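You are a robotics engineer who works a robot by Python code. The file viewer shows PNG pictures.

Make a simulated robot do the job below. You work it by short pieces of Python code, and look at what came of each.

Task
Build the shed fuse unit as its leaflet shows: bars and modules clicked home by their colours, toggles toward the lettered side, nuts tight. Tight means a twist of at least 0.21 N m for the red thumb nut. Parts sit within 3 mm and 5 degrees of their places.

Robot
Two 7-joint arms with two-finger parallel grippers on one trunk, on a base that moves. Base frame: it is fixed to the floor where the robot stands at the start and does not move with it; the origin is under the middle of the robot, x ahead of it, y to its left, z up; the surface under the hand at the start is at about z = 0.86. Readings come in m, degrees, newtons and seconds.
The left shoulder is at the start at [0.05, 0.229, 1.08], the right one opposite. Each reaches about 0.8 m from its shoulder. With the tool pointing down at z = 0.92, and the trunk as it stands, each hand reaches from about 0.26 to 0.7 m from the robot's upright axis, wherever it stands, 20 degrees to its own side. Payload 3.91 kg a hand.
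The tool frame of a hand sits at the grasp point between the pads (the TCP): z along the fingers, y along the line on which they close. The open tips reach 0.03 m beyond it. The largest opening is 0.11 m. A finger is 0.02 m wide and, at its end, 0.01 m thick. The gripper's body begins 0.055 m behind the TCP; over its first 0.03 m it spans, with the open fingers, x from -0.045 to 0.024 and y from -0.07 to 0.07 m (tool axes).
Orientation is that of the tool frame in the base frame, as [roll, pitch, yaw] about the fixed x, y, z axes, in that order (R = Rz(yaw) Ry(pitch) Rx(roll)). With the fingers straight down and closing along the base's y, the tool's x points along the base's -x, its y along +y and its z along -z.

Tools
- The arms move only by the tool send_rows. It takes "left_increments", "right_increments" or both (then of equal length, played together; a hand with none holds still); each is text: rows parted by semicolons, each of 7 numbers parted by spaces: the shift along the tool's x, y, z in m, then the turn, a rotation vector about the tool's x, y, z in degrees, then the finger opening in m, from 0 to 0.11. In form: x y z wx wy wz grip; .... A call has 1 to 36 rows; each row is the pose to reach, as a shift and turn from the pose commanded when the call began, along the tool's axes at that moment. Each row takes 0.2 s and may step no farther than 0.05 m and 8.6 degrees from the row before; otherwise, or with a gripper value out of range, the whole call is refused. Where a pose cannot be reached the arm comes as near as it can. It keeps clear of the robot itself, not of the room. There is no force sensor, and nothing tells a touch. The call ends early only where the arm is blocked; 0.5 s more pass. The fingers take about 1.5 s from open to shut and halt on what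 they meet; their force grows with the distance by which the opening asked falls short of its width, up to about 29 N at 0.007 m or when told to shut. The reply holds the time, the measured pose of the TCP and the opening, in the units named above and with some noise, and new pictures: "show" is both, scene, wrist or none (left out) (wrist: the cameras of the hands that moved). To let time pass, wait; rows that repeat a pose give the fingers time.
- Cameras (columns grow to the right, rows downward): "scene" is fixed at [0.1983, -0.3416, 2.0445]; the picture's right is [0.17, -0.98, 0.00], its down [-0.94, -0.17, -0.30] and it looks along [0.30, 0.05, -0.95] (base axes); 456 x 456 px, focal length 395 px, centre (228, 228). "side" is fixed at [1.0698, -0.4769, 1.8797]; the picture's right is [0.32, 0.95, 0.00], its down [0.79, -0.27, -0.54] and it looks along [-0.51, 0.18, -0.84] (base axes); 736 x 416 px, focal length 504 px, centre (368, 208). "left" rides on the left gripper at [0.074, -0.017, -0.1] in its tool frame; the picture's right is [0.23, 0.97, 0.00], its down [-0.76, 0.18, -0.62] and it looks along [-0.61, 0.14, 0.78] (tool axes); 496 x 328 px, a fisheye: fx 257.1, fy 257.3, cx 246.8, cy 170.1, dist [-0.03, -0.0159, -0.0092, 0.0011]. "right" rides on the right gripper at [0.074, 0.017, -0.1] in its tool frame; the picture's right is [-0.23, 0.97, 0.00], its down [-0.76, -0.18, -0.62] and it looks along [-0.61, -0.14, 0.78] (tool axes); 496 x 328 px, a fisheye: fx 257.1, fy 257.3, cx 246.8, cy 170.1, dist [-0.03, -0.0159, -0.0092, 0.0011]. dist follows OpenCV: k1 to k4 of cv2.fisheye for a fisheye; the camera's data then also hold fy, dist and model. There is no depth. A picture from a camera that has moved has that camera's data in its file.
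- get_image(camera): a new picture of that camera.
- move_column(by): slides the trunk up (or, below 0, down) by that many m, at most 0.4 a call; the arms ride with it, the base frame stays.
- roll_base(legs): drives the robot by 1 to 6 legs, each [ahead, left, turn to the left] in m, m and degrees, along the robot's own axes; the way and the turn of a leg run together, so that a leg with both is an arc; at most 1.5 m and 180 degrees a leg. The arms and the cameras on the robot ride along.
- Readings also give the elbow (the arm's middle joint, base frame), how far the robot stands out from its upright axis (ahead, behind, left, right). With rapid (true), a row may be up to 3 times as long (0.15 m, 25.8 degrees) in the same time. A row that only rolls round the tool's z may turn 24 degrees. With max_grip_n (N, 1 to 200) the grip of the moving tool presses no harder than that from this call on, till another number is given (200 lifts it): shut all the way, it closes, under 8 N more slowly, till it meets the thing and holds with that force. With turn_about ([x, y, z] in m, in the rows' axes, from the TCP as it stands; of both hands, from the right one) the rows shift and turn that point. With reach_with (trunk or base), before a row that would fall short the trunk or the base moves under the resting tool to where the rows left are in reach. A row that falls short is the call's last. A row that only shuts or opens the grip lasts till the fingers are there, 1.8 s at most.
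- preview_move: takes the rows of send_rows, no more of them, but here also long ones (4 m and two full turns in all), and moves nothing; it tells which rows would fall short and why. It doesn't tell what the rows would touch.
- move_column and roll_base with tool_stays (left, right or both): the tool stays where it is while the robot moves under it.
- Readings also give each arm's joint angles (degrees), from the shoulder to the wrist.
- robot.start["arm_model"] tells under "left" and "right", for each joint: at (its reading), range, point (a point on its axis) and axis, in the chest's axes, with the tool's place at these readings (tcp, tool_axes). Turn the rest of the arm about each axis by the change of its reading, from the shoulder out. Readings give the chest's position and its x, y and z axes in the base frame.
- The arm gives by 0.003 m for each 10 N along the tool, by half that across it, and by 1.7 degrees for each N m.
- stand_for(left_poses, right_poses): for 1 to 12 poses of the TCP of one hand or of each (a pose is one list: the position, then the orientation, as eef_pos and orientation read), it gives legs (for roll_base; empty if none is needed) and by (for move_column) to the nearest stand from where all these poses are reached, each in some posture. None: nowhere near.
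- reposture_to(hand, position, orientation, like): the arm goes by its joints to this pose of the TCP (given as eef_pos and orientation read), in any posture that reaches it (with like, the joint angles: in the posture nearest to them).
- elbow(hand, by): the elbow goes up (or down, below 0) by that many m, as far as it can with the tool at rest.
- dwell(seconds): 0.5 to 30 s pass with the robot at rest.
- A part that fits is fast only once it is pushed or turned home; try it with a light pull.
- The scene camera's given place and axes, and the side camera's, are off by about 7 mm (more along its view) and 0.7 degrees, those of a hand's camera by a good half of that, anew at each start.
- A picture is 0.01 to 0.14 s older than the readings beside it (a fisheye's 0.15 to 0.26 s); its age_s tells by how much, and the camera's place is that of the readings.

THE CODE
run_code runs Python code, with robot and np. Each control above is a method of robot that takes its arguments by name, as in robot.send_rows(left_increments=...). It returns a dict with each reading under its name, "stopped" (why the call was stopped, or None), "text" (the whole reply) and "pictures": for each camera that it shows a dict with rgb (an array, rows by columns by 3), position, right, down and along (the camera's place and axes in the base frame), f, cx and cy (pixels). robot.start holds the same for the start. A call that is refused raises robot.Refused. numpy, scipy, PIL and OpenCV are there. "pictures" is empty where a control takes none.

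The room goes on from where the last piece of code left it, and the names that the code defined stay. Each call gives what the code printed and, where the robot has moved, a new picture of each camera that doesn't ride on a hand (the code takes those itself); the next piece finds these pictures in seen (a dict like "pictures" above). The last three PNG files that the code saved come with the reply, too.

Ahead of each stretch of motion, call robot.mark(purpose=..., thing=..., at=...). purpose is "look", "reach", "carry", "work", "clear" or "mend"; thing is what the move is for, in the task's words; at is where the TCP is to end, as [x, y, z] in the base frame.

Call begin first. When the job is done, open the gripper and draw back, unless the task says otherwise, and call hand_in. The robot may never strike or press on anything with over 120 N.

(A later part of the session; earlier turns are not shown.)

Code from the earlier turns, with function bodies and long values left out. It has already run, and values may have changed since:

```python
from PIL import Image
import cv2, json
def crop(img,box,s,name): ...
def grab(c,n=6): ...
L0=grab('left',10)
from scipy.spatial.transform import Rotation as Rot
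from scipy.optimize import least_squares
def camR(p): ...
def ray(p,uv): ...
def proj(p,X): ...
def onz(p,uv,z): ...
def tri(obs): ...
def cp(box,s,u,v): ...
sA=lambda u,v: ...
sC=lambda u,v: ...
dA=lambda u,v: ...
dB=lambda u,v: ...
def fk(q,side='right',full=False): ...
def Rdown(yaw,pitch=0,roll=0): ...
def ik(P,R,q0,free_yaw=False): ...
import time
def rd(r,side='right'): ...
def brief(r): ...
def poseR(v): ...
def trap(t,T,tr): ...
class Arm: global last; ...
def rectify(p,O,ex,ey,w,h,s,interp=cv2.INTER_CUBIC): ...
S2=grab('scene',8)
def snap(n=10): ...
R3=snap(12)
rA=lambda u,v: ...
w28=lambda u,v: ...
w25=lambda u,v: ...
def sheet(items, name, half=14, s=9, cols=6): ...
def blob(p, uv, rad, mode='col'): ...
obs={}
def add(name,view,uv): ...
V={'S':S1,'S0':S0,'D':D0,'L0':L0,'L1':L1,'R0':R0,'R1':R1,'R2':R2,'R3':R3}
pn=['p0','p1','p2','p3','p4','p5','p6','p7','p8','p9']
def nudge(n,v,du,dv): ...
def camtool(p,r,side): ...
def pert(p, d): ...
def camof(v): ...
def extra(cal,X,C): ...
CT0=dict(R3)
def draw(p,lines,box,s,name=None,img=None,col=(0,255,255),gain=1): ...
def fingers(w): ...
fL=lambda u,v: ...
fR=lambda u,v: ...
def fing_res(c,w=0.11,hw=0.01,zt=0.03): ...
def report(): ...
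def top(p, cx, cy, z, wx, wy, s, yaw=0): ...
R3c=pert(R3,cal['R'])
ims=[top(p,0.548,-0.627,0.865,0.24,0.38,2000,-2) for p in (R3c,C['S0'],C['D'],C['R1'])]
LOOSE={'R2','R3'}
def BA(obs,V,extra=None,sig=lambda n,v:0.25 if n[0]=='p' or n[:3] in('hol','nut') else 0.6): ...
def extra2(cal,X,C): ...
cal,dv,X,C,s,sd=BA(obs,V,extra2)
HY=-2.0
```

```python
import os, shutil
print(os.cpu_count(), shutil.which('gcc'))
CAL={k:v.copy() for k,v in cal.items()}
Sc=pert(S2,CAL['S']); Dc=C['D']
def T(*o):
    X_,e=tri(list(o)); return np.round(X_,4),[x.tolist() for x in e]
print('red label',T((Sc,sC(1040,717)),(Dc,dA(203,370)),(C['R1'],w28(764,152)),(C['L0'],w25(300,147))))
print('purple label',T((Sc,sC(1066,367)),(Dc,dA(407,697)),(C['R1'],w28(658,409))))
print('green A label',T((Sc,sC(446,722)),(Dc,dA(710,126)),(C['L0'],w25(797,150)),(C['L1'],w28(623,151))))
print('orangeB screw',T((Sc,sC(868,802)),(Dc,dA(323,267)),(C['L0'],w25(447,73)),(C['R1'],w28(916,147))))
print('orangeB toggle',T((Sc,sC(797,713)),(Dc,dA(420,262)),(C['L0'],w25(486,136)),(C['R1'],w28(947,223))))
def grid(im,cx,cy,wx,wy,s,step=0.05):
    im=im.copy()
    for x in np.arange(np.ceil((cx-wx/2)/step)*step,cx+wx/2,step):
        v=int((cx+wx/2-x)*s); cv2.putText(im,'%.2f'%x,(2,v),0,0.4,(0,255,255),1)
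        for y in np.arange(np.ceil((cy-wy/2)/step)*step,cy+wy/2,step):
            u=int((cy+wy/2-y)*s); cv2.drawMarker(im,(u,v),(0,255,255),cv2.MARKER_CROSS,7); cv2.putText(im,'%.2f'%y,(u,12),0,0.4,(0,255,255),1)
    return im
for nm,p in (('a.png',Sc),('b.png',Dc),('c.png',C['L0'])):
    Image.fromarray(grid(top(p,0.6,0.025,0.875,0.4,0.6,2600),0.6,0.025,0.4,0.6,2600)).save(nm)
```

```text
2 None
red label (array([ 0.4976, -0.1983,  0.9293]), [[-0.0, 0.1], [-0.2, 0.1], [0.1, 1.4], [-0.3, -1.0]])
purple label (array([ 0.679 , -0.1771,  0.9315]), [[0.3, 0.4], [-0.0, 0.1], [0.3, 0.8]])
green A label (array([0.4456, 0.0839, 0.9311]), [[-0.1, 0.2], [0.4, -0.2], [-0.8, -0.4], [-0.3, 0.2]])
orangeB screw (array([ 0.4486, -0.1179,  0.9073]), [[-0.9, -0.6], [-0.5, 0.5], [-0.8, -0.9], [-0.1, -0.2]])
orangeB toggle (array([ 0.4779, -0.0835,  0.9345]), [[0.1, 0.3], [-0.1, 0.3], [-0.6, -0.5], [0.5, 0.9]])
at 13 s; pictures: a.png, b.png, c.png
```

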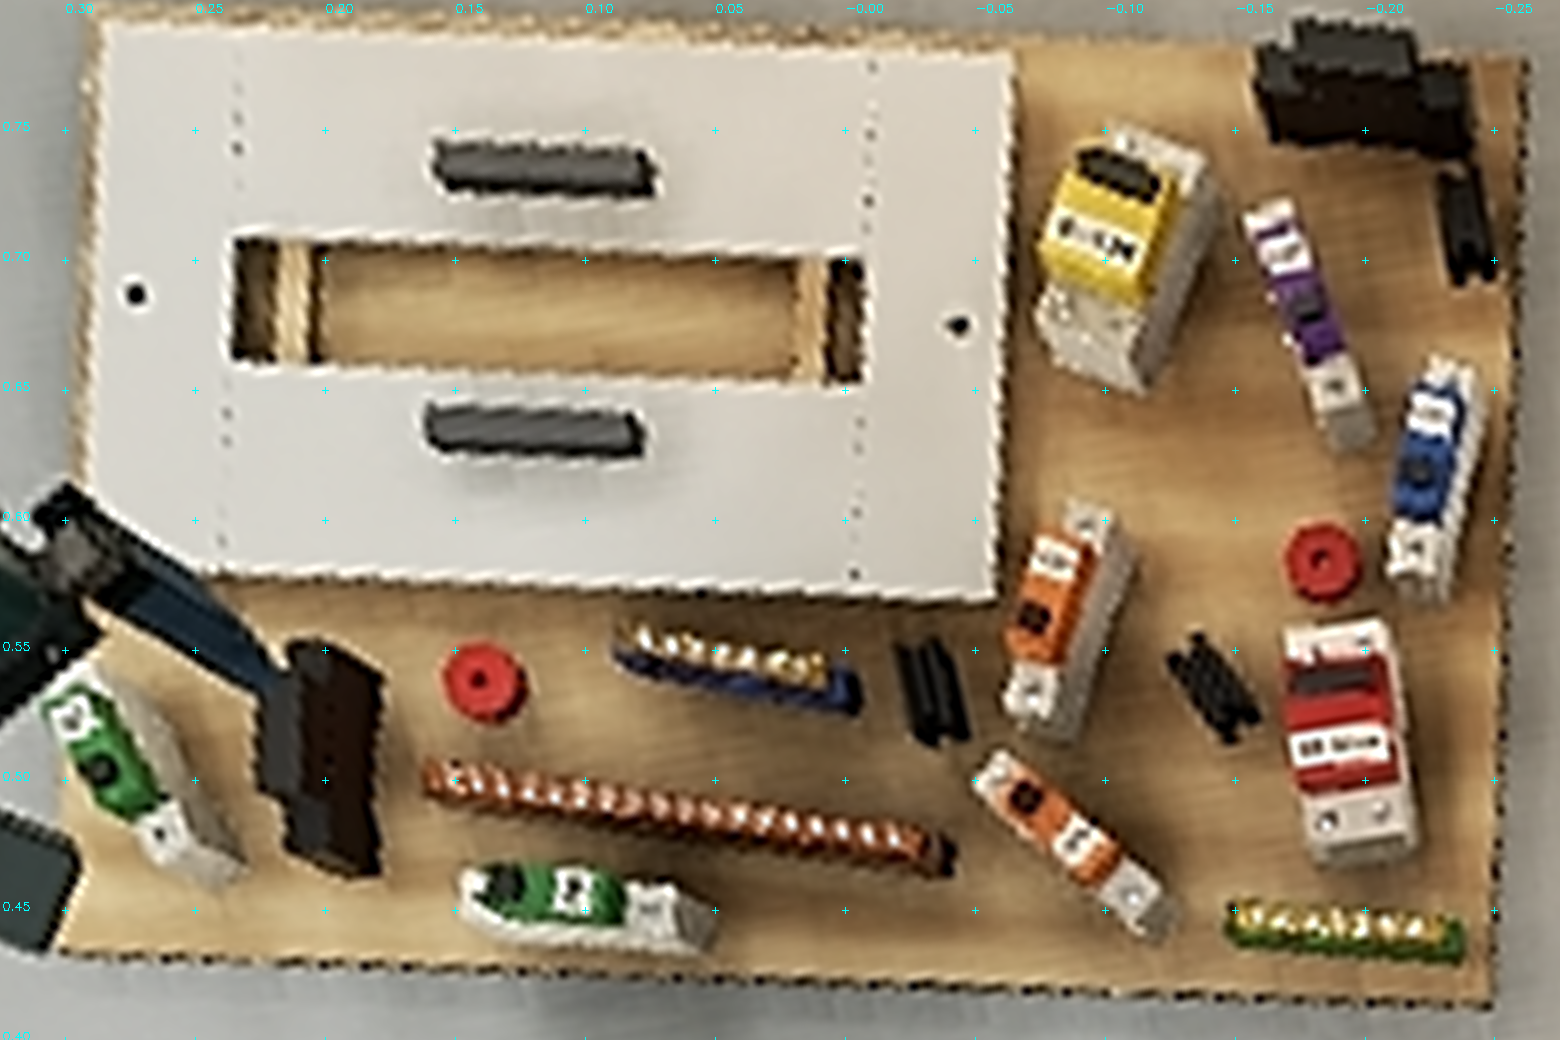

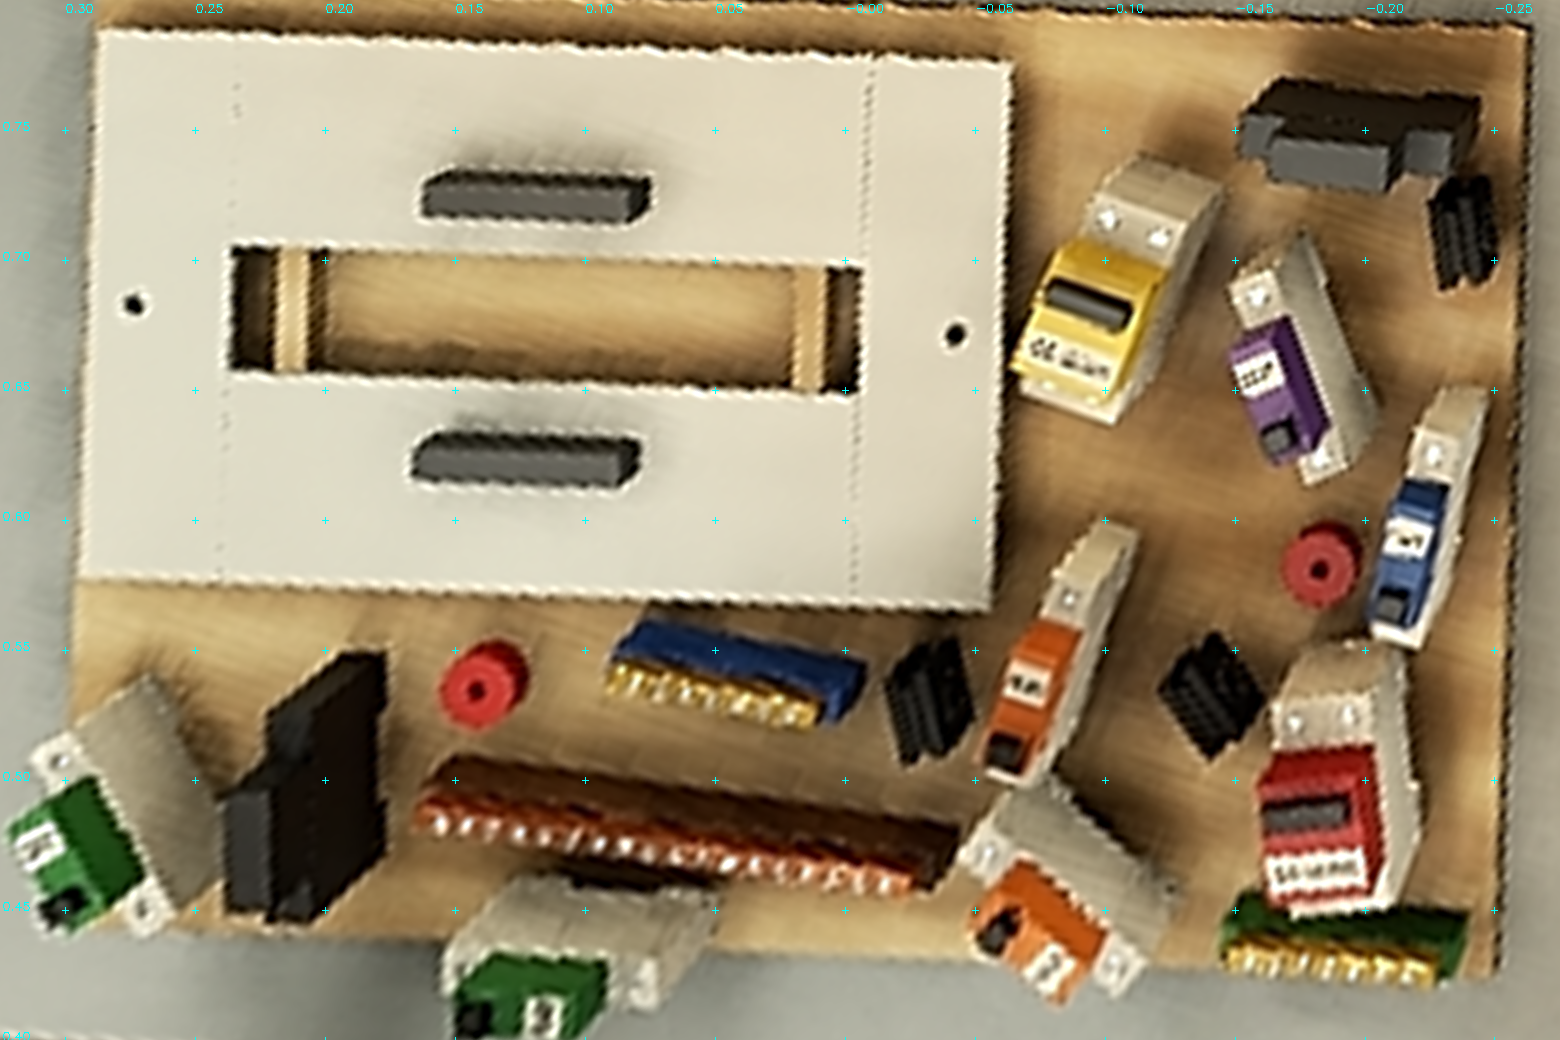

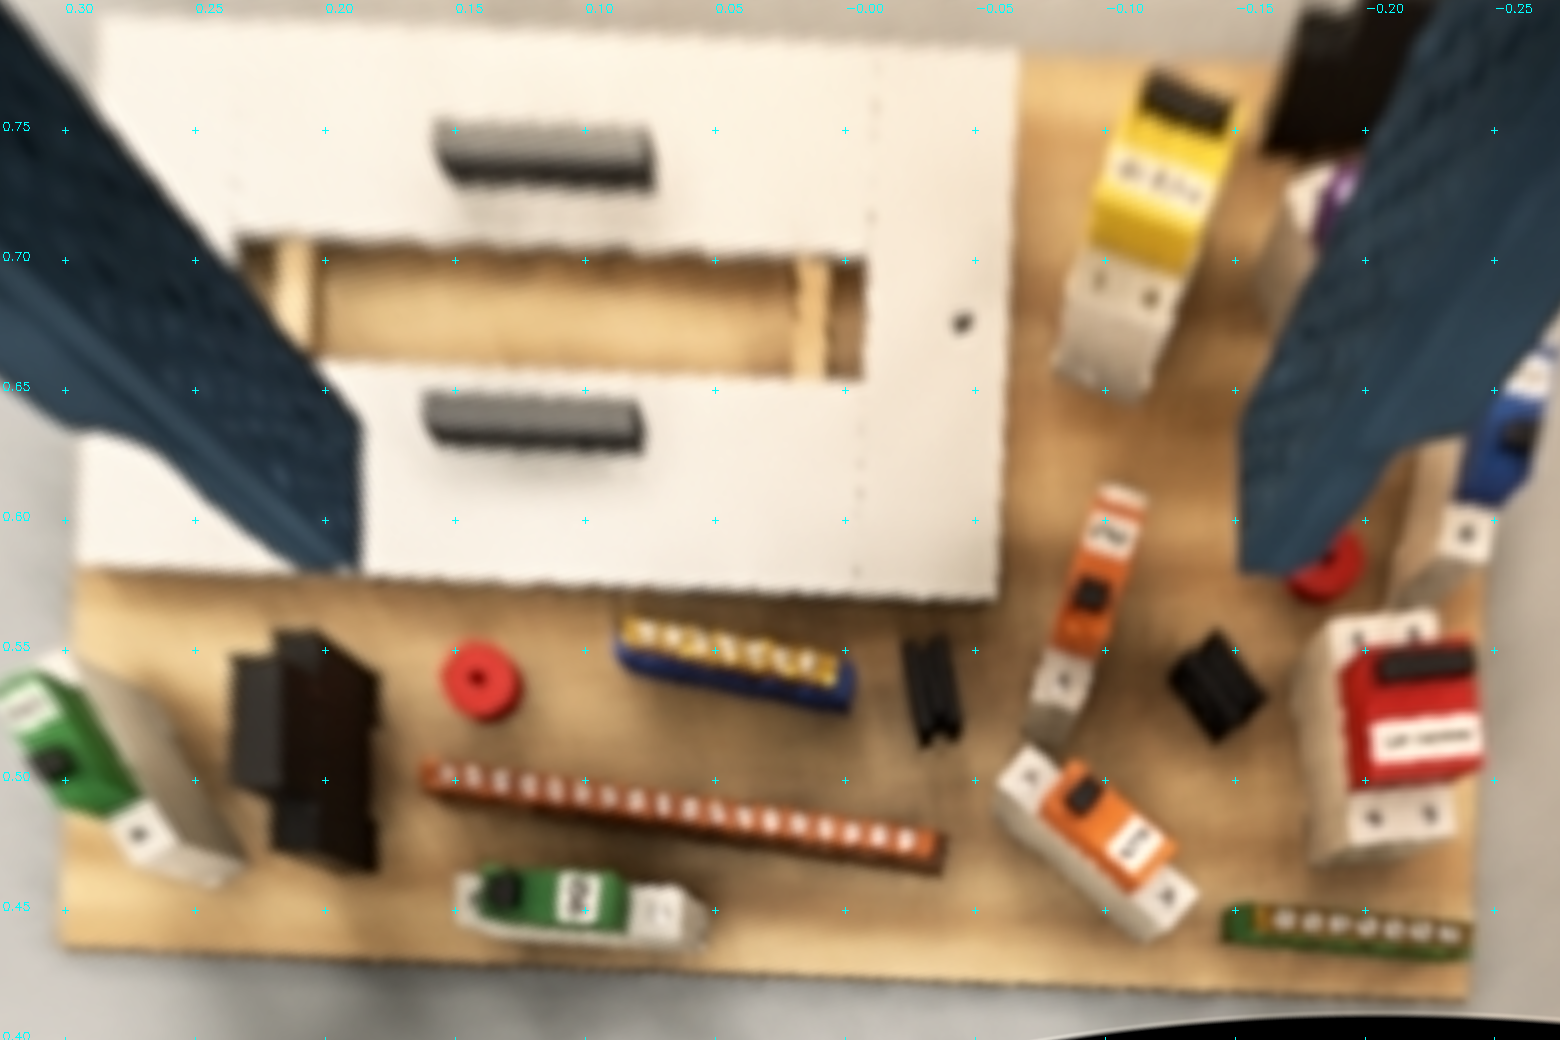

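```python
SS=3
_rc={}
def camrays(p):
    key=(p['rgb'].shape,p['f'])
    if key not in _rc:
        H,W=p['rgb'].shape[:2]; u,v=np.meshgrid((np.arange(W*SS)+.5)/SS-.5,(np.arange(H*SS)+.5)/SS-.5)
        # jitter keeps straight edges from locking to the sample grid
        g=np.random.default_rng(0); u=u+g.uniform(-.5,.5,u.shape)/SS; v=v+g.uniform(-.5,.5,u.shape)/SS
        q=dict(p); q.update(right=[1,0,0],down=[0,1,0],along=[0,0,1])
        _rc[key]=ray(q,np.stack([u.ravel(),v.ravel()],1)).reshape(H*SS,W*SS,3).astype(np.float32)
    return _rc[key]
_g=np.array([[i,j,k] for i in(0,.25,.5,.75,1) for j in(0,.25,.5,.75,1) for k in(0,1)])
def Tm(x,y,z,yaw=0,rx=0,ry=0): return (Rot.from_euler('ZYX',[yaw,ry,rx],degrees=True).as_matrix(),np.array([x,y,z],float))
def Tmul(a,b): return (a[0]@b[0],a[0]@b[1]+a[1])
def Tinv(a): return (a[0].T,-a[0].T@a[1])
def bx(T,x0,x1,y0,y1,z0,z1,mat,kind='b'): return (T,np.array([min(x0,x1),min(y0,y1),min(z0,z1)])*1e-3,np.array([max(x0,x1),max(y0,y1),max(z0,z1)])*1e-3,mat,kind)
MAT={}
def render(p,boxes,roi):
    x0,y0,x1,y1=roi; D=camrays(p)[y0*SS:y1*SS,x0*SS:x1*SS]
    zb=np.full(D.shape[:2],1e9,np.float32); lab=np.zeros(D.shape[:2],np.int32); Cm=camR(p)
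    for (R,t),lo,hi,mat,kind in boxes:
        uv=proj(p,(lo+_g*(hi-lo))@R.T+t)
        a=np.maximum(np.floor((uv.min(0)-1.0-[x0,y0])*SS).astype(int),0); b=np.minimum(np.ceil((uv.max(0)+2.0-[x0,y0])*SS).astype(int),[D.shape[1],D.shape[0]])
        if (b<=a).any(): continue
        sl=(slice(a[1],b[1]),slice(a[0],b[0])); Ds=D[sl]; M=(Cm@R).astype(np.float32); o=R.T@(p['position']-t)
        d=[Ds[...,0]*M[0,i]+Ds[...,1]*M[1,i]+Ds[...,2]*M[2,i]+np.float32(1e-12) for i in range(3)]
        tn=[];tf=[]
        for i in (range(3) if kind=='b' else [2]):
            t1=np.float32(lo[i]-o[i])/d[i]; t2=np.float32(hi[i]-o[i])/d[i]; tn.append(np.minimum(t1,t2)); tf.append(np.maximum(t1,t2))
        m=MAT.setdefault(mat,len(MAT)+1)*4
        if kind=='b':
            n=np.maximum(np.maximum(tn[0],tn[1]),tn[2]); f=np.minimum(np.minimum(tf[0],tf[1]),tf[2]); face=np.where(n==tn[2],2,np.where(n==tn[1],1,0))
        else:
            c=(lo+hi)/2; rr=(hi[0]-lo[0])/2; ox,oy=o[0]-c[0],o[1]-c[1]
            aa=d[0]**2+d[1]**2; bb=ox*d[0]+oy*d[1]; ds=rr*rr*aa-(ox*d[1]-oy*d[0])**2; sq=np.sqrt(np.maximum(ds,0))
            n=np.maximum(tn[0],(-bb-sq)/aa); f=np.where(ds>0,np.minimum(tf[0],(-bb+sq)/aa),-1); face=np.where(n==tn[0],2,0)
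        h=(n<f)&(n>0)&(n<zb[sl]); zb[sl][h]=n[h]; lab[sl][h]=(m+face)[h]
    return lab
def down(a): return cv2.resize(a,(a.shape[1]//SS,a.shape[0]//SS),interpolation=cv2.INTER_AREA)
GAM=1.0; SIGF=1.15
def gb(a,s): return cv2.GaussianBlur(a,(0,0),s,borderType=cv2.BORDER_REPLICATE)
class View:
    def __init__(s,p,boxes,focus,pad=4,camf=None,hide=None,hp=3.0,wt=1.0):
        s.p=p; s.camf=camf; s.hp=hp; s.wt=wt; H,W=p['rgb'].shape[:2]; fish=p.get('model')=='fisheye'
        lab=render(p,focus,(0,0,W,H)); m=cv2.dilate((down((lab>0).astype(np.float32))>0).astype(np.uint8),np.ones((2*pad+1,)*2,np.uint8))>0
        m[:2]=0; m[-2:]=0; m[:,:2]=0; m[:,-2:]=0
        if hide is not None: m&=~hide
        s.ok=m.sum()>20
        if not s.ok: return
        yy,xx=np.nonzero(m); s.roi=(max(xx.min()-4,0),max(yy.min()-4,0),min(xx.max()+5,W),min(yy.max()+5,H)); x0,y0,x1,y1=s.roi
        s.m=m[y0:y1,x0:x1]; s.mf=s.m.astype(np.float32); s.mn=gb(s.mf,hp)+1e-4
        I=(p['rgb'][y0:y1,x0:x1]/255.).astype(np.float32)**GAM
        s.sig=SIGF if fish else 0.75
        s.I=I if fish else gb(I,0.85)
        s.Ih=s.hpf(s.I); s.w=np.ones(s.m.sum(),np.float32)
    def hpf(s,a):
        if a.ndim==2: return (a-0.97*gb(a*s.mf,s.hp)/s.mn)[s.m]
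        return (a-0.97*gb(a*s.mf[...,None],s.hp)/s.mn[...,None])[s.m]
    def cam(s,P): return s.camf(P) if s.camf else s.p
    def solve(s,P,boxes):
        lab=render(s.cam(P),boxes,s.roi); ks=np.nonzero(np.bincount(lab.ravel()))[0]
        s.Ms=[gb(down((lab==k).astype(np.float32)),s.sig) for k in ks]
        B=np.stack([s.hpf(m) for m in s.Ms],1); s.ks=ks
        for it in range(2):
            Bw=B*s.w[:,None]; G=Bw.T@B+1e-2*np.eye(len(ks)); c0=np.array([(s.I*m[...,None]).sum((0,1))/m.sum() for m in s.Ms])
            c=np.linalg.solve(G,Bw.T@s.Ih+1e-2*c0); r=B@c-s.Ih; e=np.linalg.norm(r,axis=1)
            s.sc=max(0.02,2.5*np.median(e)); s.w=1/(1+(e/s.sc)**2)
        s.lut=np.full((4*len(MAT)+400,3),0.4,np.float32); s.lut[ks]=c; s.B=B; s.G=G; s.r=r; s.lab=lab
        return r
    def synth(s,P,boxes): return gb(down(s.lut[render(s.cam(P),boxes,s.roi)]),s.sig)
def fit(views,model,P,free,prior={},iters=6,verbose=True):
    # model(P)->boxes ; free: {name: step}
    P=dict(P); P0=dict(P); ks=list(free); views=[v for v in views if v.ok]
    for it in range(iters):
        bs=model(P); Hs=np.zeros((len(ks),)*2); g=np.zeros(len(ks))
        alt=[(dict(P,**{k:P[k]+free[k]}),dict(P,**{k:P[k]-free[k]})) for k in ks]; altb=[(model(a),model(b)) for a,b in alt]
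        for v in views:
            r=v.solve(P,bs); J=[]
            for k,(a,b),(ba,bb) in zip(ks,alt,altb):
                if k.startswith('v_') and not k.startswith('v_'+getattr(v,'name','?')+'_'): J.append(np.zeros(r.size,np.float32)); continue
                j=v.hpf(v.synth(a,ba)-v.synth(b,bb))/2
                j=j-v.B@np.linalg.solve(v.G,(v.B*v.w[:,None]).T@j); J.append(j.ravel())
            J=np.array(J); w=np.repeat(v.w,3)*v.wt/(v.sc**2*6)
            Hs+=(J*w)@J.T; g+=(J*w)@r.ravel()
        for i,k in enumerate(ks):
            sg=prior.get(k,free[k]*30)/free[k]; Hs[i,i]+=1/sg**2; g[i]+=(P[k]-P0[k])/free[k]/sg**2
        dx=-np.linalg.solve(Hs,g)*1.3; dx=np.clip(dx,-5,5)
        for i,k in enumerate(ks): P[k]+=dx[i]*free[k]
        if np.abs(dx).max()<0.08: break
    sdv=np.sqrt(np.diag(np.linalg.inv(Hs))); bs=model(P)
    rm=[float(np.sqrt(np.mean(v.solve(P,bs)**2))) for v in views]
    if verbose: print('it',it+1,'last',round(np.abs(dx).max(),2),'rms',np.round(rm,4),' '.join('%s=%.2f(%.2f)'%(k,P[k],sdv[i]*free[k]) for i,k in enumerate(ks)))
    return P
def panel(v,size=500,gain=1.0,both=True):
    x0,y0,x1,y1=v.roi; sc=size/max(x1-x0,y1-y0); sz=(int((x1-x0)*sc),int((y1-y0)*sc))
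    im=cv2.resize((255*(v.p['rgb'][y0:y1,x0:x1]/255.)**(1/gain)).astype(np.uint8),sz,interpolation=cv2.INTER_CUBIC)
    l=cv2.resize(cv2.medianBlur((v.lab%251).astype(np.uint8),3),sz,interpolation=cv2.INTER_NEAREST); e=np.zeros(l.shape,bool); e[:-1]|=l[1:]!=l[:-1]; e[:,:-1]|=l[:,1:]!=l[:,:-1]
    o=im.copy(); o[e]=(0.45*o[e]+0.55*np.array([0,255,255])).astype(np.uint8)
    out=np.zeros((size,size,3),np.uint8); out2=out.copy(); out[:sz[1],:sz[0]]=im; out2[:sz[1],:sz[0]]=o
    return np.vstack([out,out2]) if both else out2
def show(views,name,size=500,gain=1.0,horiz=False):
    ps=[panel(v,size,gain) for v in views if v.ok]
    if horiz: im=np.vstack([np.hstack([q[:size],q[size:]]) for q in ps])
    else: im=np.hstack(ps)
    Image.fromarray(im).save(name)
# pixels of the right camera that the gripper itself covers
def handmask(w,body=True):
    c=pert(CT0,CAL['R']); I=(np.eye(3),np.zeros(3)); b=[]
    for sg in(1,-1):
        y=sg*w*500; b+=[bx(I,-10.5,10.5,y-sg*.5,y+sg*10,-60,30,'f'),bx(I,-10.5,10.5,y,y+sg*17,-60,3,'f'),bx(I,-14,14,y-sg*1,y+sg*20,-70,-38,'f')]
    m=down((render(c,b,(0,0,496,328))>0).astype(np.float32))>0
    uu,vv=np.meshgrid(np.arange(496),np.arange(328))
    m|=vv>np.interp(uu,[0,88,160,250,330,396,496],[250,240,238,227,213,199,185])
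    m|=np.hypot(uu-246.8,vv-170.1)>250
    return cv2.dilate(m.astype(np.uint8),np.ones((5,5),np.uint8))>0
SLOT=[100,60,30,10,-10,-30,-50,-70,-90,-110]; SW=[40,40]+[20]*8
HP=dict(hx=546.3,hy=-629.7,hz=864.6,hyaw=-2.0,ribh=10,ribt=1.0,rib0=25,rib1=38,railw=17.5,raill=125,railh=7.5,pa=48.5,pw=5.5,pg=2.5,fa=69.3,fb=70,fl=46,fw=8,ft=3,fh=5,bl=101,ba=69.3,wa=104,wb=174,wt=3,wh=48,nb=135,nw=14,nd=22,pb=157.5,pr=9,ph=48,sr=2.5,sh=66)
def TH(P): return Tm(P['hx']/1e3,P['hy']/1e3,P['hz']/1e3,P['hyaw'])
def housing(P,walls=True):
    T=TH(P); g=lambda k:P[k]; b=[]
    b.append(bx(T,-g('wa')+.1,g('wa')-.1,-g('wb')+.1,g('wb')-.1,-4,0,'floor'))
    b.append(bx(T,-g('railw'),g('railw'),-g('raill'),g('raill'),0,g('railh'),'rail'))
    for y in [120,80]+list(range(40,-121,-20)):
        for sg in(1,-1): b.append(bx(T,sg*g('rib0'),sg*g('rib1'),y-g('ribt')/2,y+g('ribt')/2,0,g('ribh'),'rib'))
    for i,(y,w) in enumerate(zip(SLOT,SW)): b.append(bx(T,g('pa')-g('pw'),g('pa')+g('pw'),y-w/2+g('pg'),y+w/2-g('pg'),0,.3,'patch%d'%i))
    for a,y,l,m in((g('fa'),g('fb'),g('fl'),'fblue'),(g('fa'),-g('fb'),g('fl'),'fgreen'),(-g('ba'),0,g('bl'),'fbrown')):
        w,t,h=g('fw'),g('ft'),g('fh')
        for sg in(1,-1): b+=[bx(T,a+sg*w,a+sg*(w+t),y-l-t,y+l+t,0,h,m),bx(T,a-w,a+w,y+sg*l,y+sg*(l+t),0,h,m)]
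    if walls:
        A_,B_,t,h=g('wa'),g('wb'),g('wt'),g('wh')
        b+=[bx(T,-A_,-A_+t,-B_,B_,-4,h,'wallN'),bx(T,-A_,A_,B_-t,B_,-4,h,'wallL'),bx(T,-A_,A_,-B_,-B_+t,-4,h,'wallR'),bx(T,A_-t,A_,-B_,B_,-4,h-g('nd'),'wallF')]
        e=[-B_,-g('nb')-g('nw'),-g('nb')+g('nw'),-g('nw'),g('nw'),g('nb')-g('nw'),g('nb')+g('nw'),B_]
        for i in range(0,8,2): b.append(bx(T,A_-t,A_,e[i],e[i+1],0,h,'wallF'))
        for sg in(1,-1):
            for r_,h_,m in((g('pr'),g('ph'),'post'),(g('sr'),g('sh'),'stud')): b.append(bx(T,-r_,r_,sg*g('pb')-r_,sg*g('pb')+r_,0,h_,m+str(sg),'c'))
    return b
def vcam(p,name): return lambda P: pert(p,np.array([P.get('v_%s_%d'%(name,i),0) for i in range(6)])*np.array([1e-3]*3+[np.pi/180]*3))
def mkview(p,name,boxes,focus,**k):
    v=View(p,boxes,focus,camf=vcam(p,name),**k); v.name=name; return v
def vfree(name,P,free,prior,st=1.0,sr=0.15):
    for i in range(6):
        k='v_%s_%d'%(name,i); P.setdefault(k,0.); free[k]=0.3 if i<3 else 0.07; prior[k]=st if i<3 else sr
HM110=handmask(0.11)
t0=time.time()
hb=housing(HP)
vs=[mkview(C['R3'],'R3',hb,hb,hide=HM110),mkview(C['D'],'D',hb,hb),mkview(C['S0'],'S',hb,hb),mkview(C['R1'],'R1',hb,hb,hide=HM110)]
for v in vs: v.solve(HP,hb)
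print(time.time()-t0)
show(vs[:1],'a.png',760,horiz=True); show(vs[1:],'b.png',520)
```

```text
2.394686698913574
at 13 s; pictures: a.png, b.png
```

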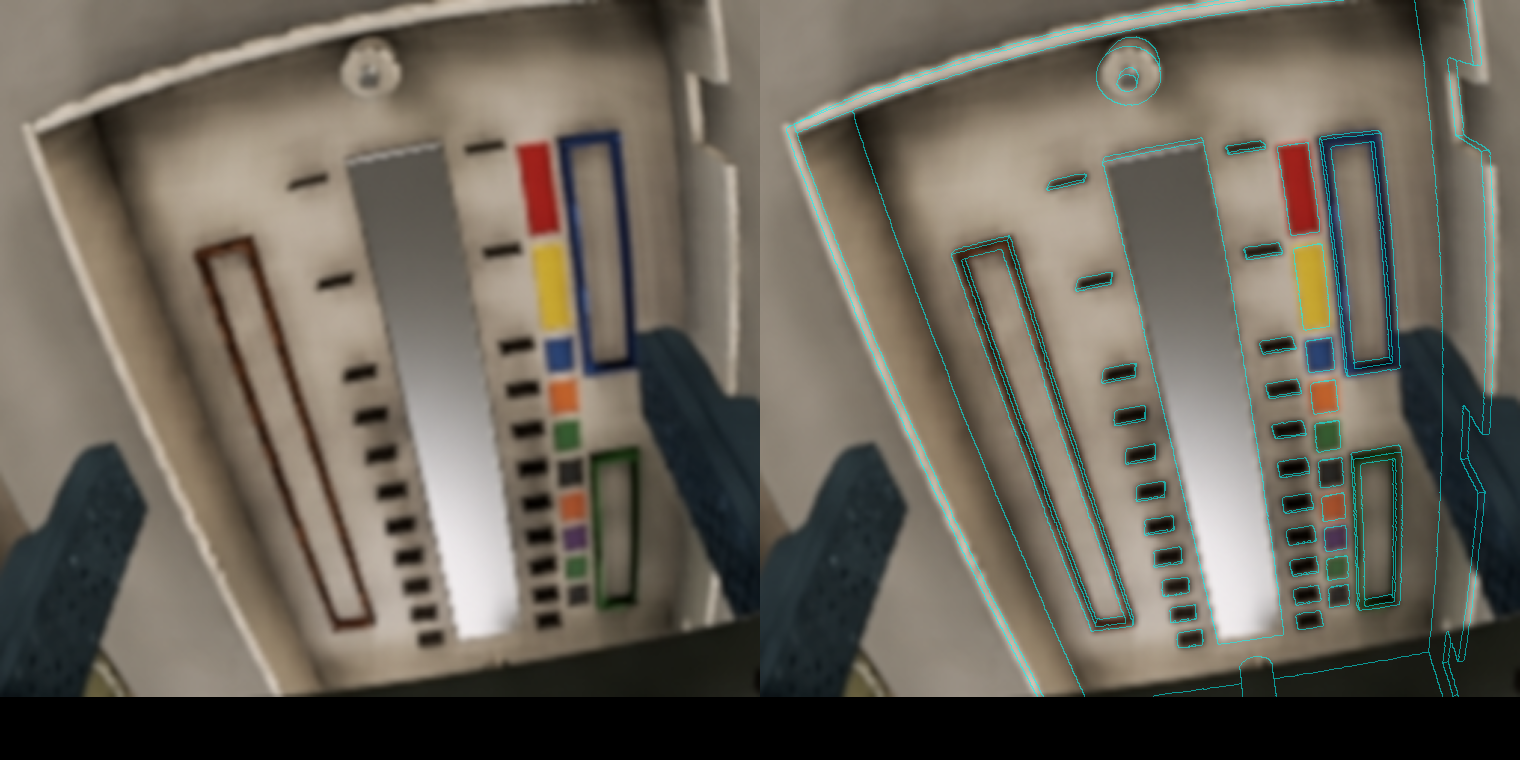

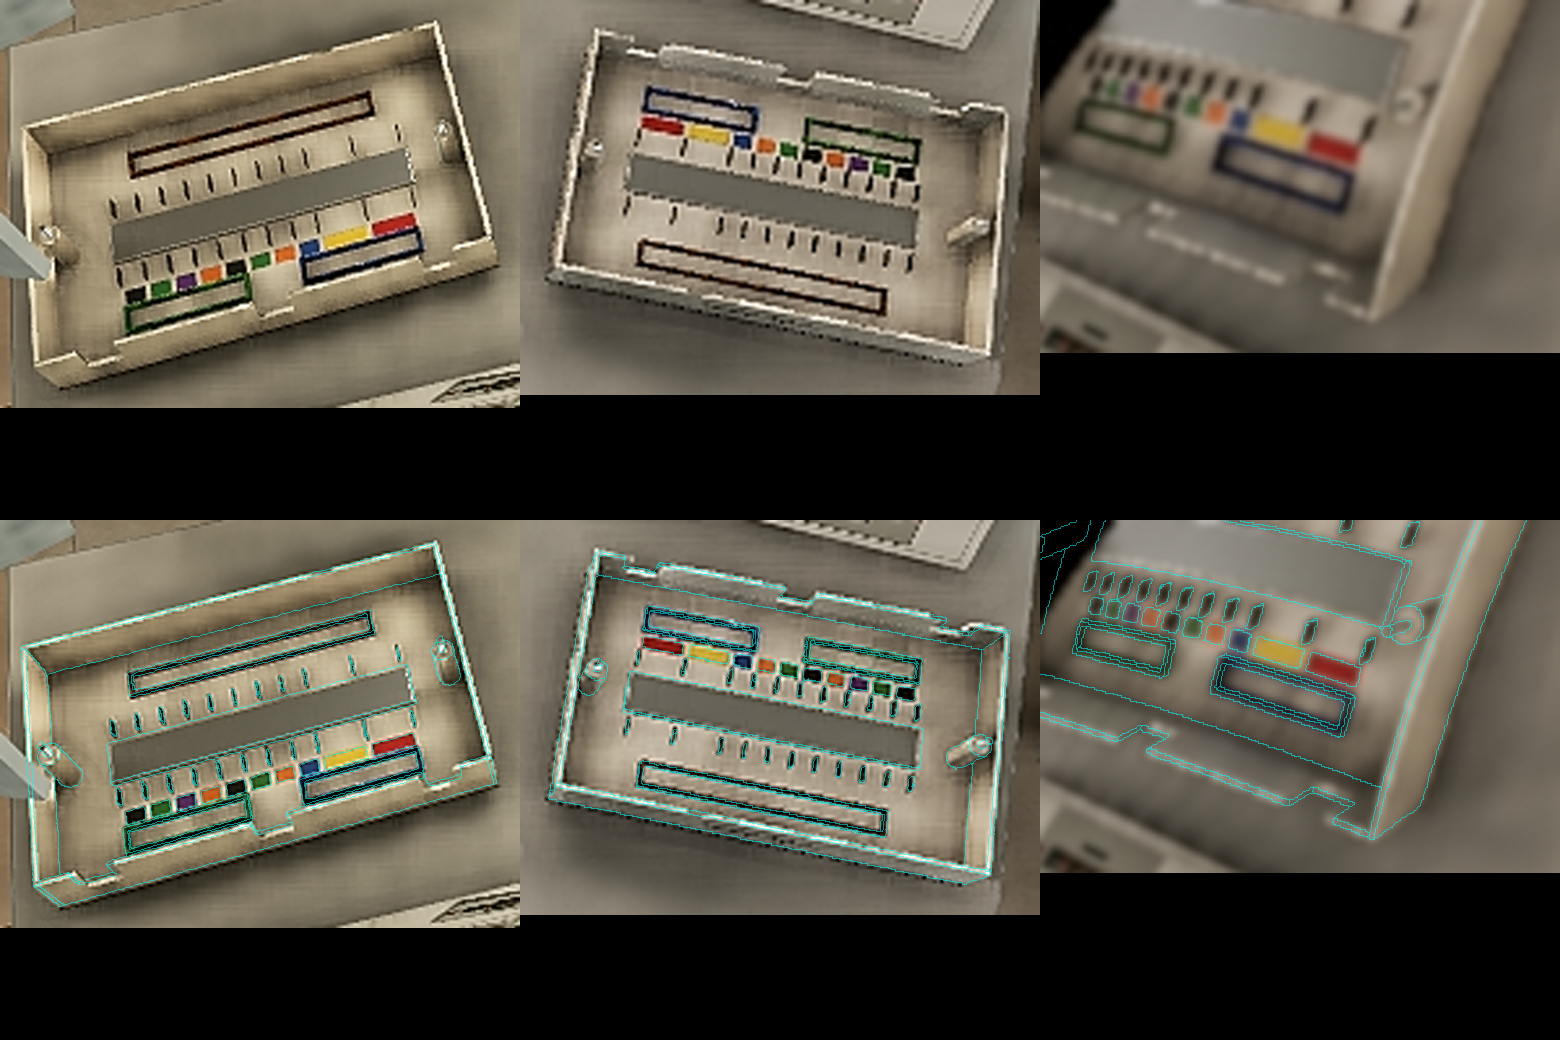

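```python
t0=time.time()
P=dict(HP); free={}; prior={}
vfree('R3',P,free,prior,5,1.5)
P=fit(vs[:1],housing,P,free,prior,iters=4)
hb=housing(P)
for GAM in (1.0,2.2):
  for SIGF in (0.9,1.1,1.3,1.5):
    v=mkview(C['R3'],'R3',hb,hb,hide=HM110); v.solve(P,hb); r=v.solve(P,hb); print(GAM,SIGF,np.sqrt(np.mean(r**2))/np.sqrt(np.mean(v.Ih**2)))
print(time.time()-t0)
```

```text
it 4 last 0.75 rms [0.0279] v_R3_0=0.13(0.08) v_R3_1=-1.10(0.10) v_R3_2=0.34(0.06) v_R3_3=-0.16(0.02) v_R3_4=-0.02(0.01) v_R3_5=0.08(0.02)
1.0 0.9 0.4431484419736166
1.0 1.1 0.4252617559040834
1.0 1.3 0.42218869462018704
1.0 1.5 0.43235055960182983
2.2 0.9 0.5674312098154507
2.2 1.1 0.5529892563386402
2.2 1.3 0.548367786489702
2.2 1.5 0.5529281919889963
23.160250425338745
at 13 s; pictures: none, as the robot has not moved
```

```python
GAM=1.0; SIGF=1.2
t0=time.time()
vs=[mkview(C['R3'],'R3',hb,hb,hide=HM110,hp=2.5),mkview(C['D'],'D',hb,hb,hp=2.5),mkview(C['S0'],'S',hb,hb,hp=2.5),mkview(C['R1'],'R1',hb,hb,hide=HM110,hp=2.5)]
free={k:0.3 for k in ['hx','hy','hz','ribh','rib0','rib1','railw','raill','railh','pa','fa','fb','fl','fw','fh','bl','ba','wa','wb','wh','nb','nw','nd','pb','pr','ph','sh']}; free['hyaw']=0.1; prior={}
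vfree('R3',P,free,prior,5,1.5)
for n in ['D','S','R1']:
    for i in (0,1): k='v_%s_%d'%(n,i); P[k]=0.; free[k]=0.3; prior[k]=0.4
P=fit(vs,housing,P,free,prior,iters=3)
print(time.time()-t0)
```

```text
it 3 last 5.0 rms [0.0214 0.0313 0.0304 0.0224] hx=546.52(0.09) hy=-629.68(0.07) hz=864.66(0.09) ribh=9.50(0.16) rib0=24.50(0.09) rib1=37.76(0.08) railw=16.93(0.15) raill=124.64(0.37) railh=4.16(0.42) pa=47.83(0.06) fa=68.47(0.06) fb=69.94(0.08) fl=45.86(0.07) fw=8.05(0.02) fh=5.34(0.13) bl=100.90(0.11) ba=68.81(0.06) wa=104.44(0.06) wb=174.19(0.05) wh=48.02(0.12) nb=132.53(0.32) nw=13.88(0.29) nd=26.50(0.37) pb=157.67(0.18) pr=8.13(0.15) ph=45.71(0.65) sh=65.54(1.30) hyaw=-2.02(0.01) v_R3_0=-0.13(0.12) v_R3_1=-1.59(0.12) v_R3_2=0.53(0.08) v_R3_3=-0.22(0.02) v_R3_4=0.01(0.02) v_R3_5=0.06(0.02) v_D_0=-0.39(0.08) v_D_1=-0.41(0.09) v_S_0=0.31(0.11) v_S_1=-0.12(0.11) v_R1_0=-0.10(0.15) v_R1_1=0.27(0.15)
59.76782774925232
at 13 s; pictures: none, as the robot has not moved
```

```python
HP.update({k:P[k] for k in HP}); HP.update(fa=68.6,ba=68.7,fb=70,fl=46,bl=101,fw=8,railw=17.3,railh=6,pb=157.5,nb=132.5,nw=14)
R3c=vcam(C['R3'],'R3')(P)
PP=dict(bz=862.0, mL=41,mW=9,mH=45,nL=22.5,nH=69,slw=18,slh=7,lx=10,ll=7,tx=-12,tl=4.5,th=6, bH=20,bW=7,brL=40,brW=4,brH=27,cH=22,cL=95,cW=4,cT=26, gL=19,gW=7,gH=26,gF=4,gC=13,gCH=26, nR=15,nT=17,nB=0)
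def setp(n,x,y,yaw): PP[n+'_x']=x*1e3; PP[n+'_y']=y*1e3; PP[n+'_w']=yaw
setp('gbar',.4415,-.1923,-4.9); setp('bbar',.540,.041,-10); setp('rbar',.4865,.0604,-8.8)
setp('g1',.534,-.0335,11.6-90); setp('g2',.5346,-.142,33-90); setp('g3',.712,-.2385,8-90)
setp('nutR',.5832,-.1841,0); setp('nutL',.5371,.1388,0)
for n,lab,tog in [('red',(1040,717),(1047,666)),('yellow',(933,340),(962,300)),('blue',(1153,493),(1136,531)),('purple',(1066,367),(1077,412)),('orangeA',(857,548),(834,587)),('orangeB',(828,750),(797,713)),('greenA',(446,722),(398,714)),('greenB',(122,540),(130,581))]:
    a=onz(Sc,sC(*lab),0.931); b=onz(Sc,sC(*tog),0.936); c=a*0.55+b*0.45; setp(n,c[0],c[1],np.degrees(np.arctan2(*(a-b)[[1,0]]))); print(n,c,PP[n+'_w'],np.linalg.norm((a-b)[:2]))
for n,e1,e2 in [('blankA',(1,1),(1,1)),('blankB',(1,1),(1,1))]: pass
a=onz(Dc,dA(368,890),0.931); b=onz(Dc,dA(478,868),0.931); setp('blankB',*((a+b)/2)[:2],np.degrees(np.arctan2(*(a-b)[[1,0]])))
a=onz(Dc,dA(947,132),0.931); b=onz(Dc,dA(993,197),0.931); setp('blankA',*((a+b)/2)[:2],np.degrees(np.arctan2(*(a-b)[[1,0]])))
MODS=['red','yellow','blue','orangeA','greenA','blankA','orangeB','purple','greenB','blankB']
def TP(P,n): return Tm(P[n+'_x']/1e3,P[n+'_y']/1e3,(P['bz']+P.get(n+'_z',0))/1e3,P[n+'_w'],P.get(n+'_rx',0),P.get(n+'_ry',0))
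def part(P,n,T=None):
    T=TP(P,n) if T is None else T; g=P.get
    if n in MODS:
        w=g('mW')+(10 if n in('red','yellow') else 0); L=g('mL')
        b=[bx(T,-L,L,-w,w,g('slh'),g('mH'),n+'b'),bx(T,-L,-g('slw'),-w,w,0,10,n+'b'),bx(T,L,g('slw'),-w,w,0,10,n+'b'),bx(T,-g('nL'),g('nL'),-w+g('nI',0),w-g('nI',0),g('mH'),g('nH'),n+'n')]
        if n[:5]!='blank':
            b+=[bx(T,g('lx')-g('ll'),g('lx')+g('ll'),-w+1.5,w-1.5,g('nH'),g('nH')+.3,n+'l'),bx(T,g('tx')-g('tl'),g('tx')+g('tl'),-w+4,w-4,g('nH'),g('nH')+g('th'),n+'t')]
        return b
    if n in('gbar','bbar'): return [bx(T,-g('bW'),g('bW'),-45,45,0,g('bH'),n),bx(T,-g('brW'),g('brW'),-g('brL'),g('brL'),g('bH'),g('brH'),n+'m')]
    if n=='rbar': return [bx(T,-g('bW'),g('bW'),-100,100,0,g('cH'),n),bx(T,-g('cW'),g('cW'),-g('cL'),g('cL'),g('cH'),g('cT'),n+'m')]
    if n in('g1','g2','g3'): return [bx(T,sg*g('gW'),sg*(g('gW')-g('gF')),-g('gL'),g('gL'),0,g('gH'),n) for sg in(1,-1)]+[bx(T,-g('gW')+1,g('gW')-1,-g('gC'),g('gC'),g('gB',0),g('gCH'),n+'c')]
    if n[:3]=='nut': return [bx(T,-g('nR'),g('nR'),-g('nR'),g('nR'),g('nB'),g('nT'),n,'c'),bx(T,-3,3,-3,3,g('nT')-1,g('nT')+.1,n+'h','c')]
    if n=='cover':
        A_,B_,t,wa,wb=g('cA'),g('cB'),g('ct'),g('cwa'),g('cwb')
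        b=[bx(T,sg*A_,sg*wa,-B_,B_,0,t,n) for sg in(1,-1)]+[bx(T,-wa,wa,sg*wb,sg*B_,0,t,n) for sg in(1,-1)]
        for sg in(1,-1): b+=[bx(T,sg*g('ha')-g('hw'),sg*g('ha')+g('hw'),-g('hl'),g('hl'),t,t+g('hh'),'handle'),bx(T,-g('hr'),g('hr'),sg*g('hb')-g('hr'),sg*g('hb')+g('hr'),t-.5,t+.05,'hole','c')]
        return b
setp('cover',.6786,.1123,-2.13); PP.update(cover_z=14.5,cA=104.4,cB=174.2,ct=3,cwa=24,cwb=121.5,ha=50,hw=6,hl=40,hh=14,hb=157.5,hr=3.5)
ONB=MODS+['gbar','bbar','rbar','g1','g2','g3','nutR','nutL','cover']
def boardm(P,names=None): return [bx(Tm(.6105,.0258,P['bz']/1e3,-2.05),-184,184,-279.5,279.5,-3,0,'board')]+[b for n in (names or ONB) for b in part(P,n)]
def near(n,r=130): return [m for m in ONB if m==n or m=='cover' or np.hypot(PP[m+'_x']-PP[n+'_x'],PP[m+'_y']-PP[n+'_y'])<r+(70 if 'rbar' in(m,n) else 0)]
def lmask(p):
    m=np.zeros(p['rgb'].shape[:2],np.uint8)
    for poly in ([(148,95),(130,113),(110,115),(70,165),(0,200),(0,328),(496,328),(496,240),(400,222),(372,165),(358,158),(342,133),(333,136),(322,158),(343,219),(128,181),(156,118),(156,95)],): cv2.fillPoly(m,[np.array(poly)],1)
    return cv2.dilate(m,np.ones((5,5),np.uint8))>0
LM=lmask(L0)
sm=np.zeros((456,456),np.uint8); cv2.fillPoly(sm,[np.array([(0,165),(32,165),(56,178),(74,205),(66,209),(50,198),(40,203),(43,222),(33,234),(0,240)])],1); SM=sm>0
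BV=[(Sc,SM),(Dc,None),(C['L0'],LM),(C['L1'],LM),(C['R1'],HM110)]
def bviews(n,views=None,pad=3):
    f=part(PP,n); return [View(p,None,f,pad=pad,hide=h,hp=2.5) for p,h in (views or BV)]
t0=time.time()
for n in ONB:
    nb_=near(n); vs=bviews(n)
    PP=fit(vs,lambda P:boardm(P,nb_),PP,{n+'_x':.5,n+'_y':.5} if n[:3]=='nut' else {n+'_x':.5,n+'_y':.5,n+'_w':.8 if n not in('cover','rbar') else .2},iters=5)
print(time.time()-t0)
bs=boardm(PP); vs=[View(p,None,bs[1:],hide=h) for p,h in BV]
for v in vs: v.lab=render(v.p,bs,v.roi)
Image.fromarray(panel(vs[1],1500,both=False)[:1080]).save('a.png'); Image.fromarray(panel(vs[2],1500,both=False)[:950]).save('b.png')
```

```text
red [ 0.5085 -0.1981  0.9333] -177.7235709665731 0.024456315508717845
yellow [ 0.6936 -0.1114  0.9333] 153.46306873956453 0.024656976397715205
blue [ 0.6104 -0.2296  0.9333] -10.180482876011327 0.023419868542306394
purple [ 0.6691 -0.1807  0.9333] 23.196616083612824 0.02755196001427846
orangeA [ 0.5568 -0.0901  0.9333] -13.406655151556054 0.02406795571090652
orangeB [ 0.4703 -0.0932  0.9333] -128.9826095452611 0.022711633203249284
greenA [0.4456 0.0938 0.9333] -86.93081172761839 0.02196101419852578
greenB [0.4999 0.2611 0.9333] 31.695017168066506 0.02505513713933008
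it 4 last 0.08 rms [0.0389 0.045  0.0476 0.0362] red_x=508.82(0.12) red_y=-196.47(0.15) red_w=-174.18(0.30)
it 5 last 0.03 rms [0.0412 0.0441 0.0374 0.0384 0.0348] yellow_x=694.32(0.19) yellow_y=-111.92(0.18) yellow_w=159.71(0.41)
it 4 last 0.06 rms [0.0396 0.0445 0.0401 0.04   0.0297] blue_x=609.17(0.17) blue_y=-228.66(0.14) blue_w=-12.06(0.32)
it 4 last 0.06 rms [0.0384 0.0411 0.0329 0.0337 0.031 ] orangeA_x=555.60(0.17) orangeA_y=-89.10(0.16) orangeA_w=-18.16(0.38)
it 5 last 0.15 rms [0.042  0.0572 0.0507 0.0399 0.0427] greenA_x=446.20(0.16) greenA_y=94.27(0.17) greenA_w=-94.49(0.37)
it 5 last 0.28 rms [0.0354 0.0362 0.0334 0.0316 0.0311] blankA_x=503.69(0.20) blankA_y=192.26(0.14) blankA_w=-180.31(0.33)
it 3 last 0.05 rms [0.0339 0.0393 0.0383 0.0354 0.031 ] orangeB_x=470.15(0.14) orangeB_y=-92.44(0.14) orangeB_w=-130.95(0.33)
it 3 last 0.04 rms [0.0332 0.0424 0.03   0.0474 0.0307] purple_x=668.85(0.21) purple_y=-180.93(0.19) purple_w=21.46(0.45)
it 5 last 0.05 rms [0.0394 0.0386 0.0437 0.0391 0.03  ] greenB_x=499.02(0.16) greenB_y=261.72(0.18) greenB_w=30.83(0.42)
it 5 last 0.13 rms [0.0259 0.0306 0.0276 0.0381 0.0274] blankB_x=754.04(0.17) blankB_y=-202.48(0.23) blankB_w=-95.85(0.40)
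it 4 last 0.02 rms [0.0327 0.0449 0.0408 0.0292] gbar_x=440.38(0.11) gbar_y=-192.45(0.34) gbar_w=-4.68(0.23)
it 5 last 0.76 rms [0.0358 0.0453 0.0455 0.0397 0.014 ] bbar_x=542.79(0.19) bbar_y=41.43(0.37) bbar_w=-11.04(0.30)
it 5 last 0.25 rms [0.0316 0.0526 0.0467 0.0355 0.0323] rbar_x=484.96(0.13) rbar_y=59.91(0.30) rbar_w=-8.02(0.07)
it 5 last 0.06 rms [0.024  0.0313 0.025  0.0229 0.0242] g1_x=533.94(0.40) g1_y=-33.48(0.26) g1_w=-78.81(0.75)
it 5 last 0.08 rms [0.0378 0.0421 0.0302 0.0405 0.027 ] g2_x=533.74(0.40) g2_y=-142.80(0.32) g2_w=-55.86(1.11)
it 5 last 0.74 rms [0.0369 0.0461 0.0445 0.0243] g3_x=713.83(0.68) g3_y=-239.01(0.36) g3_w=-84.24(1.11)
it 4 last 0.06 rms [0.0341 0.0297 0.0363 0.0282 0.021 ] nutR_x=583.08(0.41) nutR_y=-183.82(0.39)
it 5 last 0.15 rms [0.0293 0.0394 0.0309 0.0275 0.0219] nutL_x=537.61(0.37) nutL_y=139.76(0.39)
it 5 last 0.12 rms [0.0347 0.0382 0.029  0.033  0.035 ] cover_x=679.21(0.03) cover_y=112.74(0.05) cover_w=-2.19(0.02)
48.70217823982239
at 13 s; pictures: a.png, b.png
```

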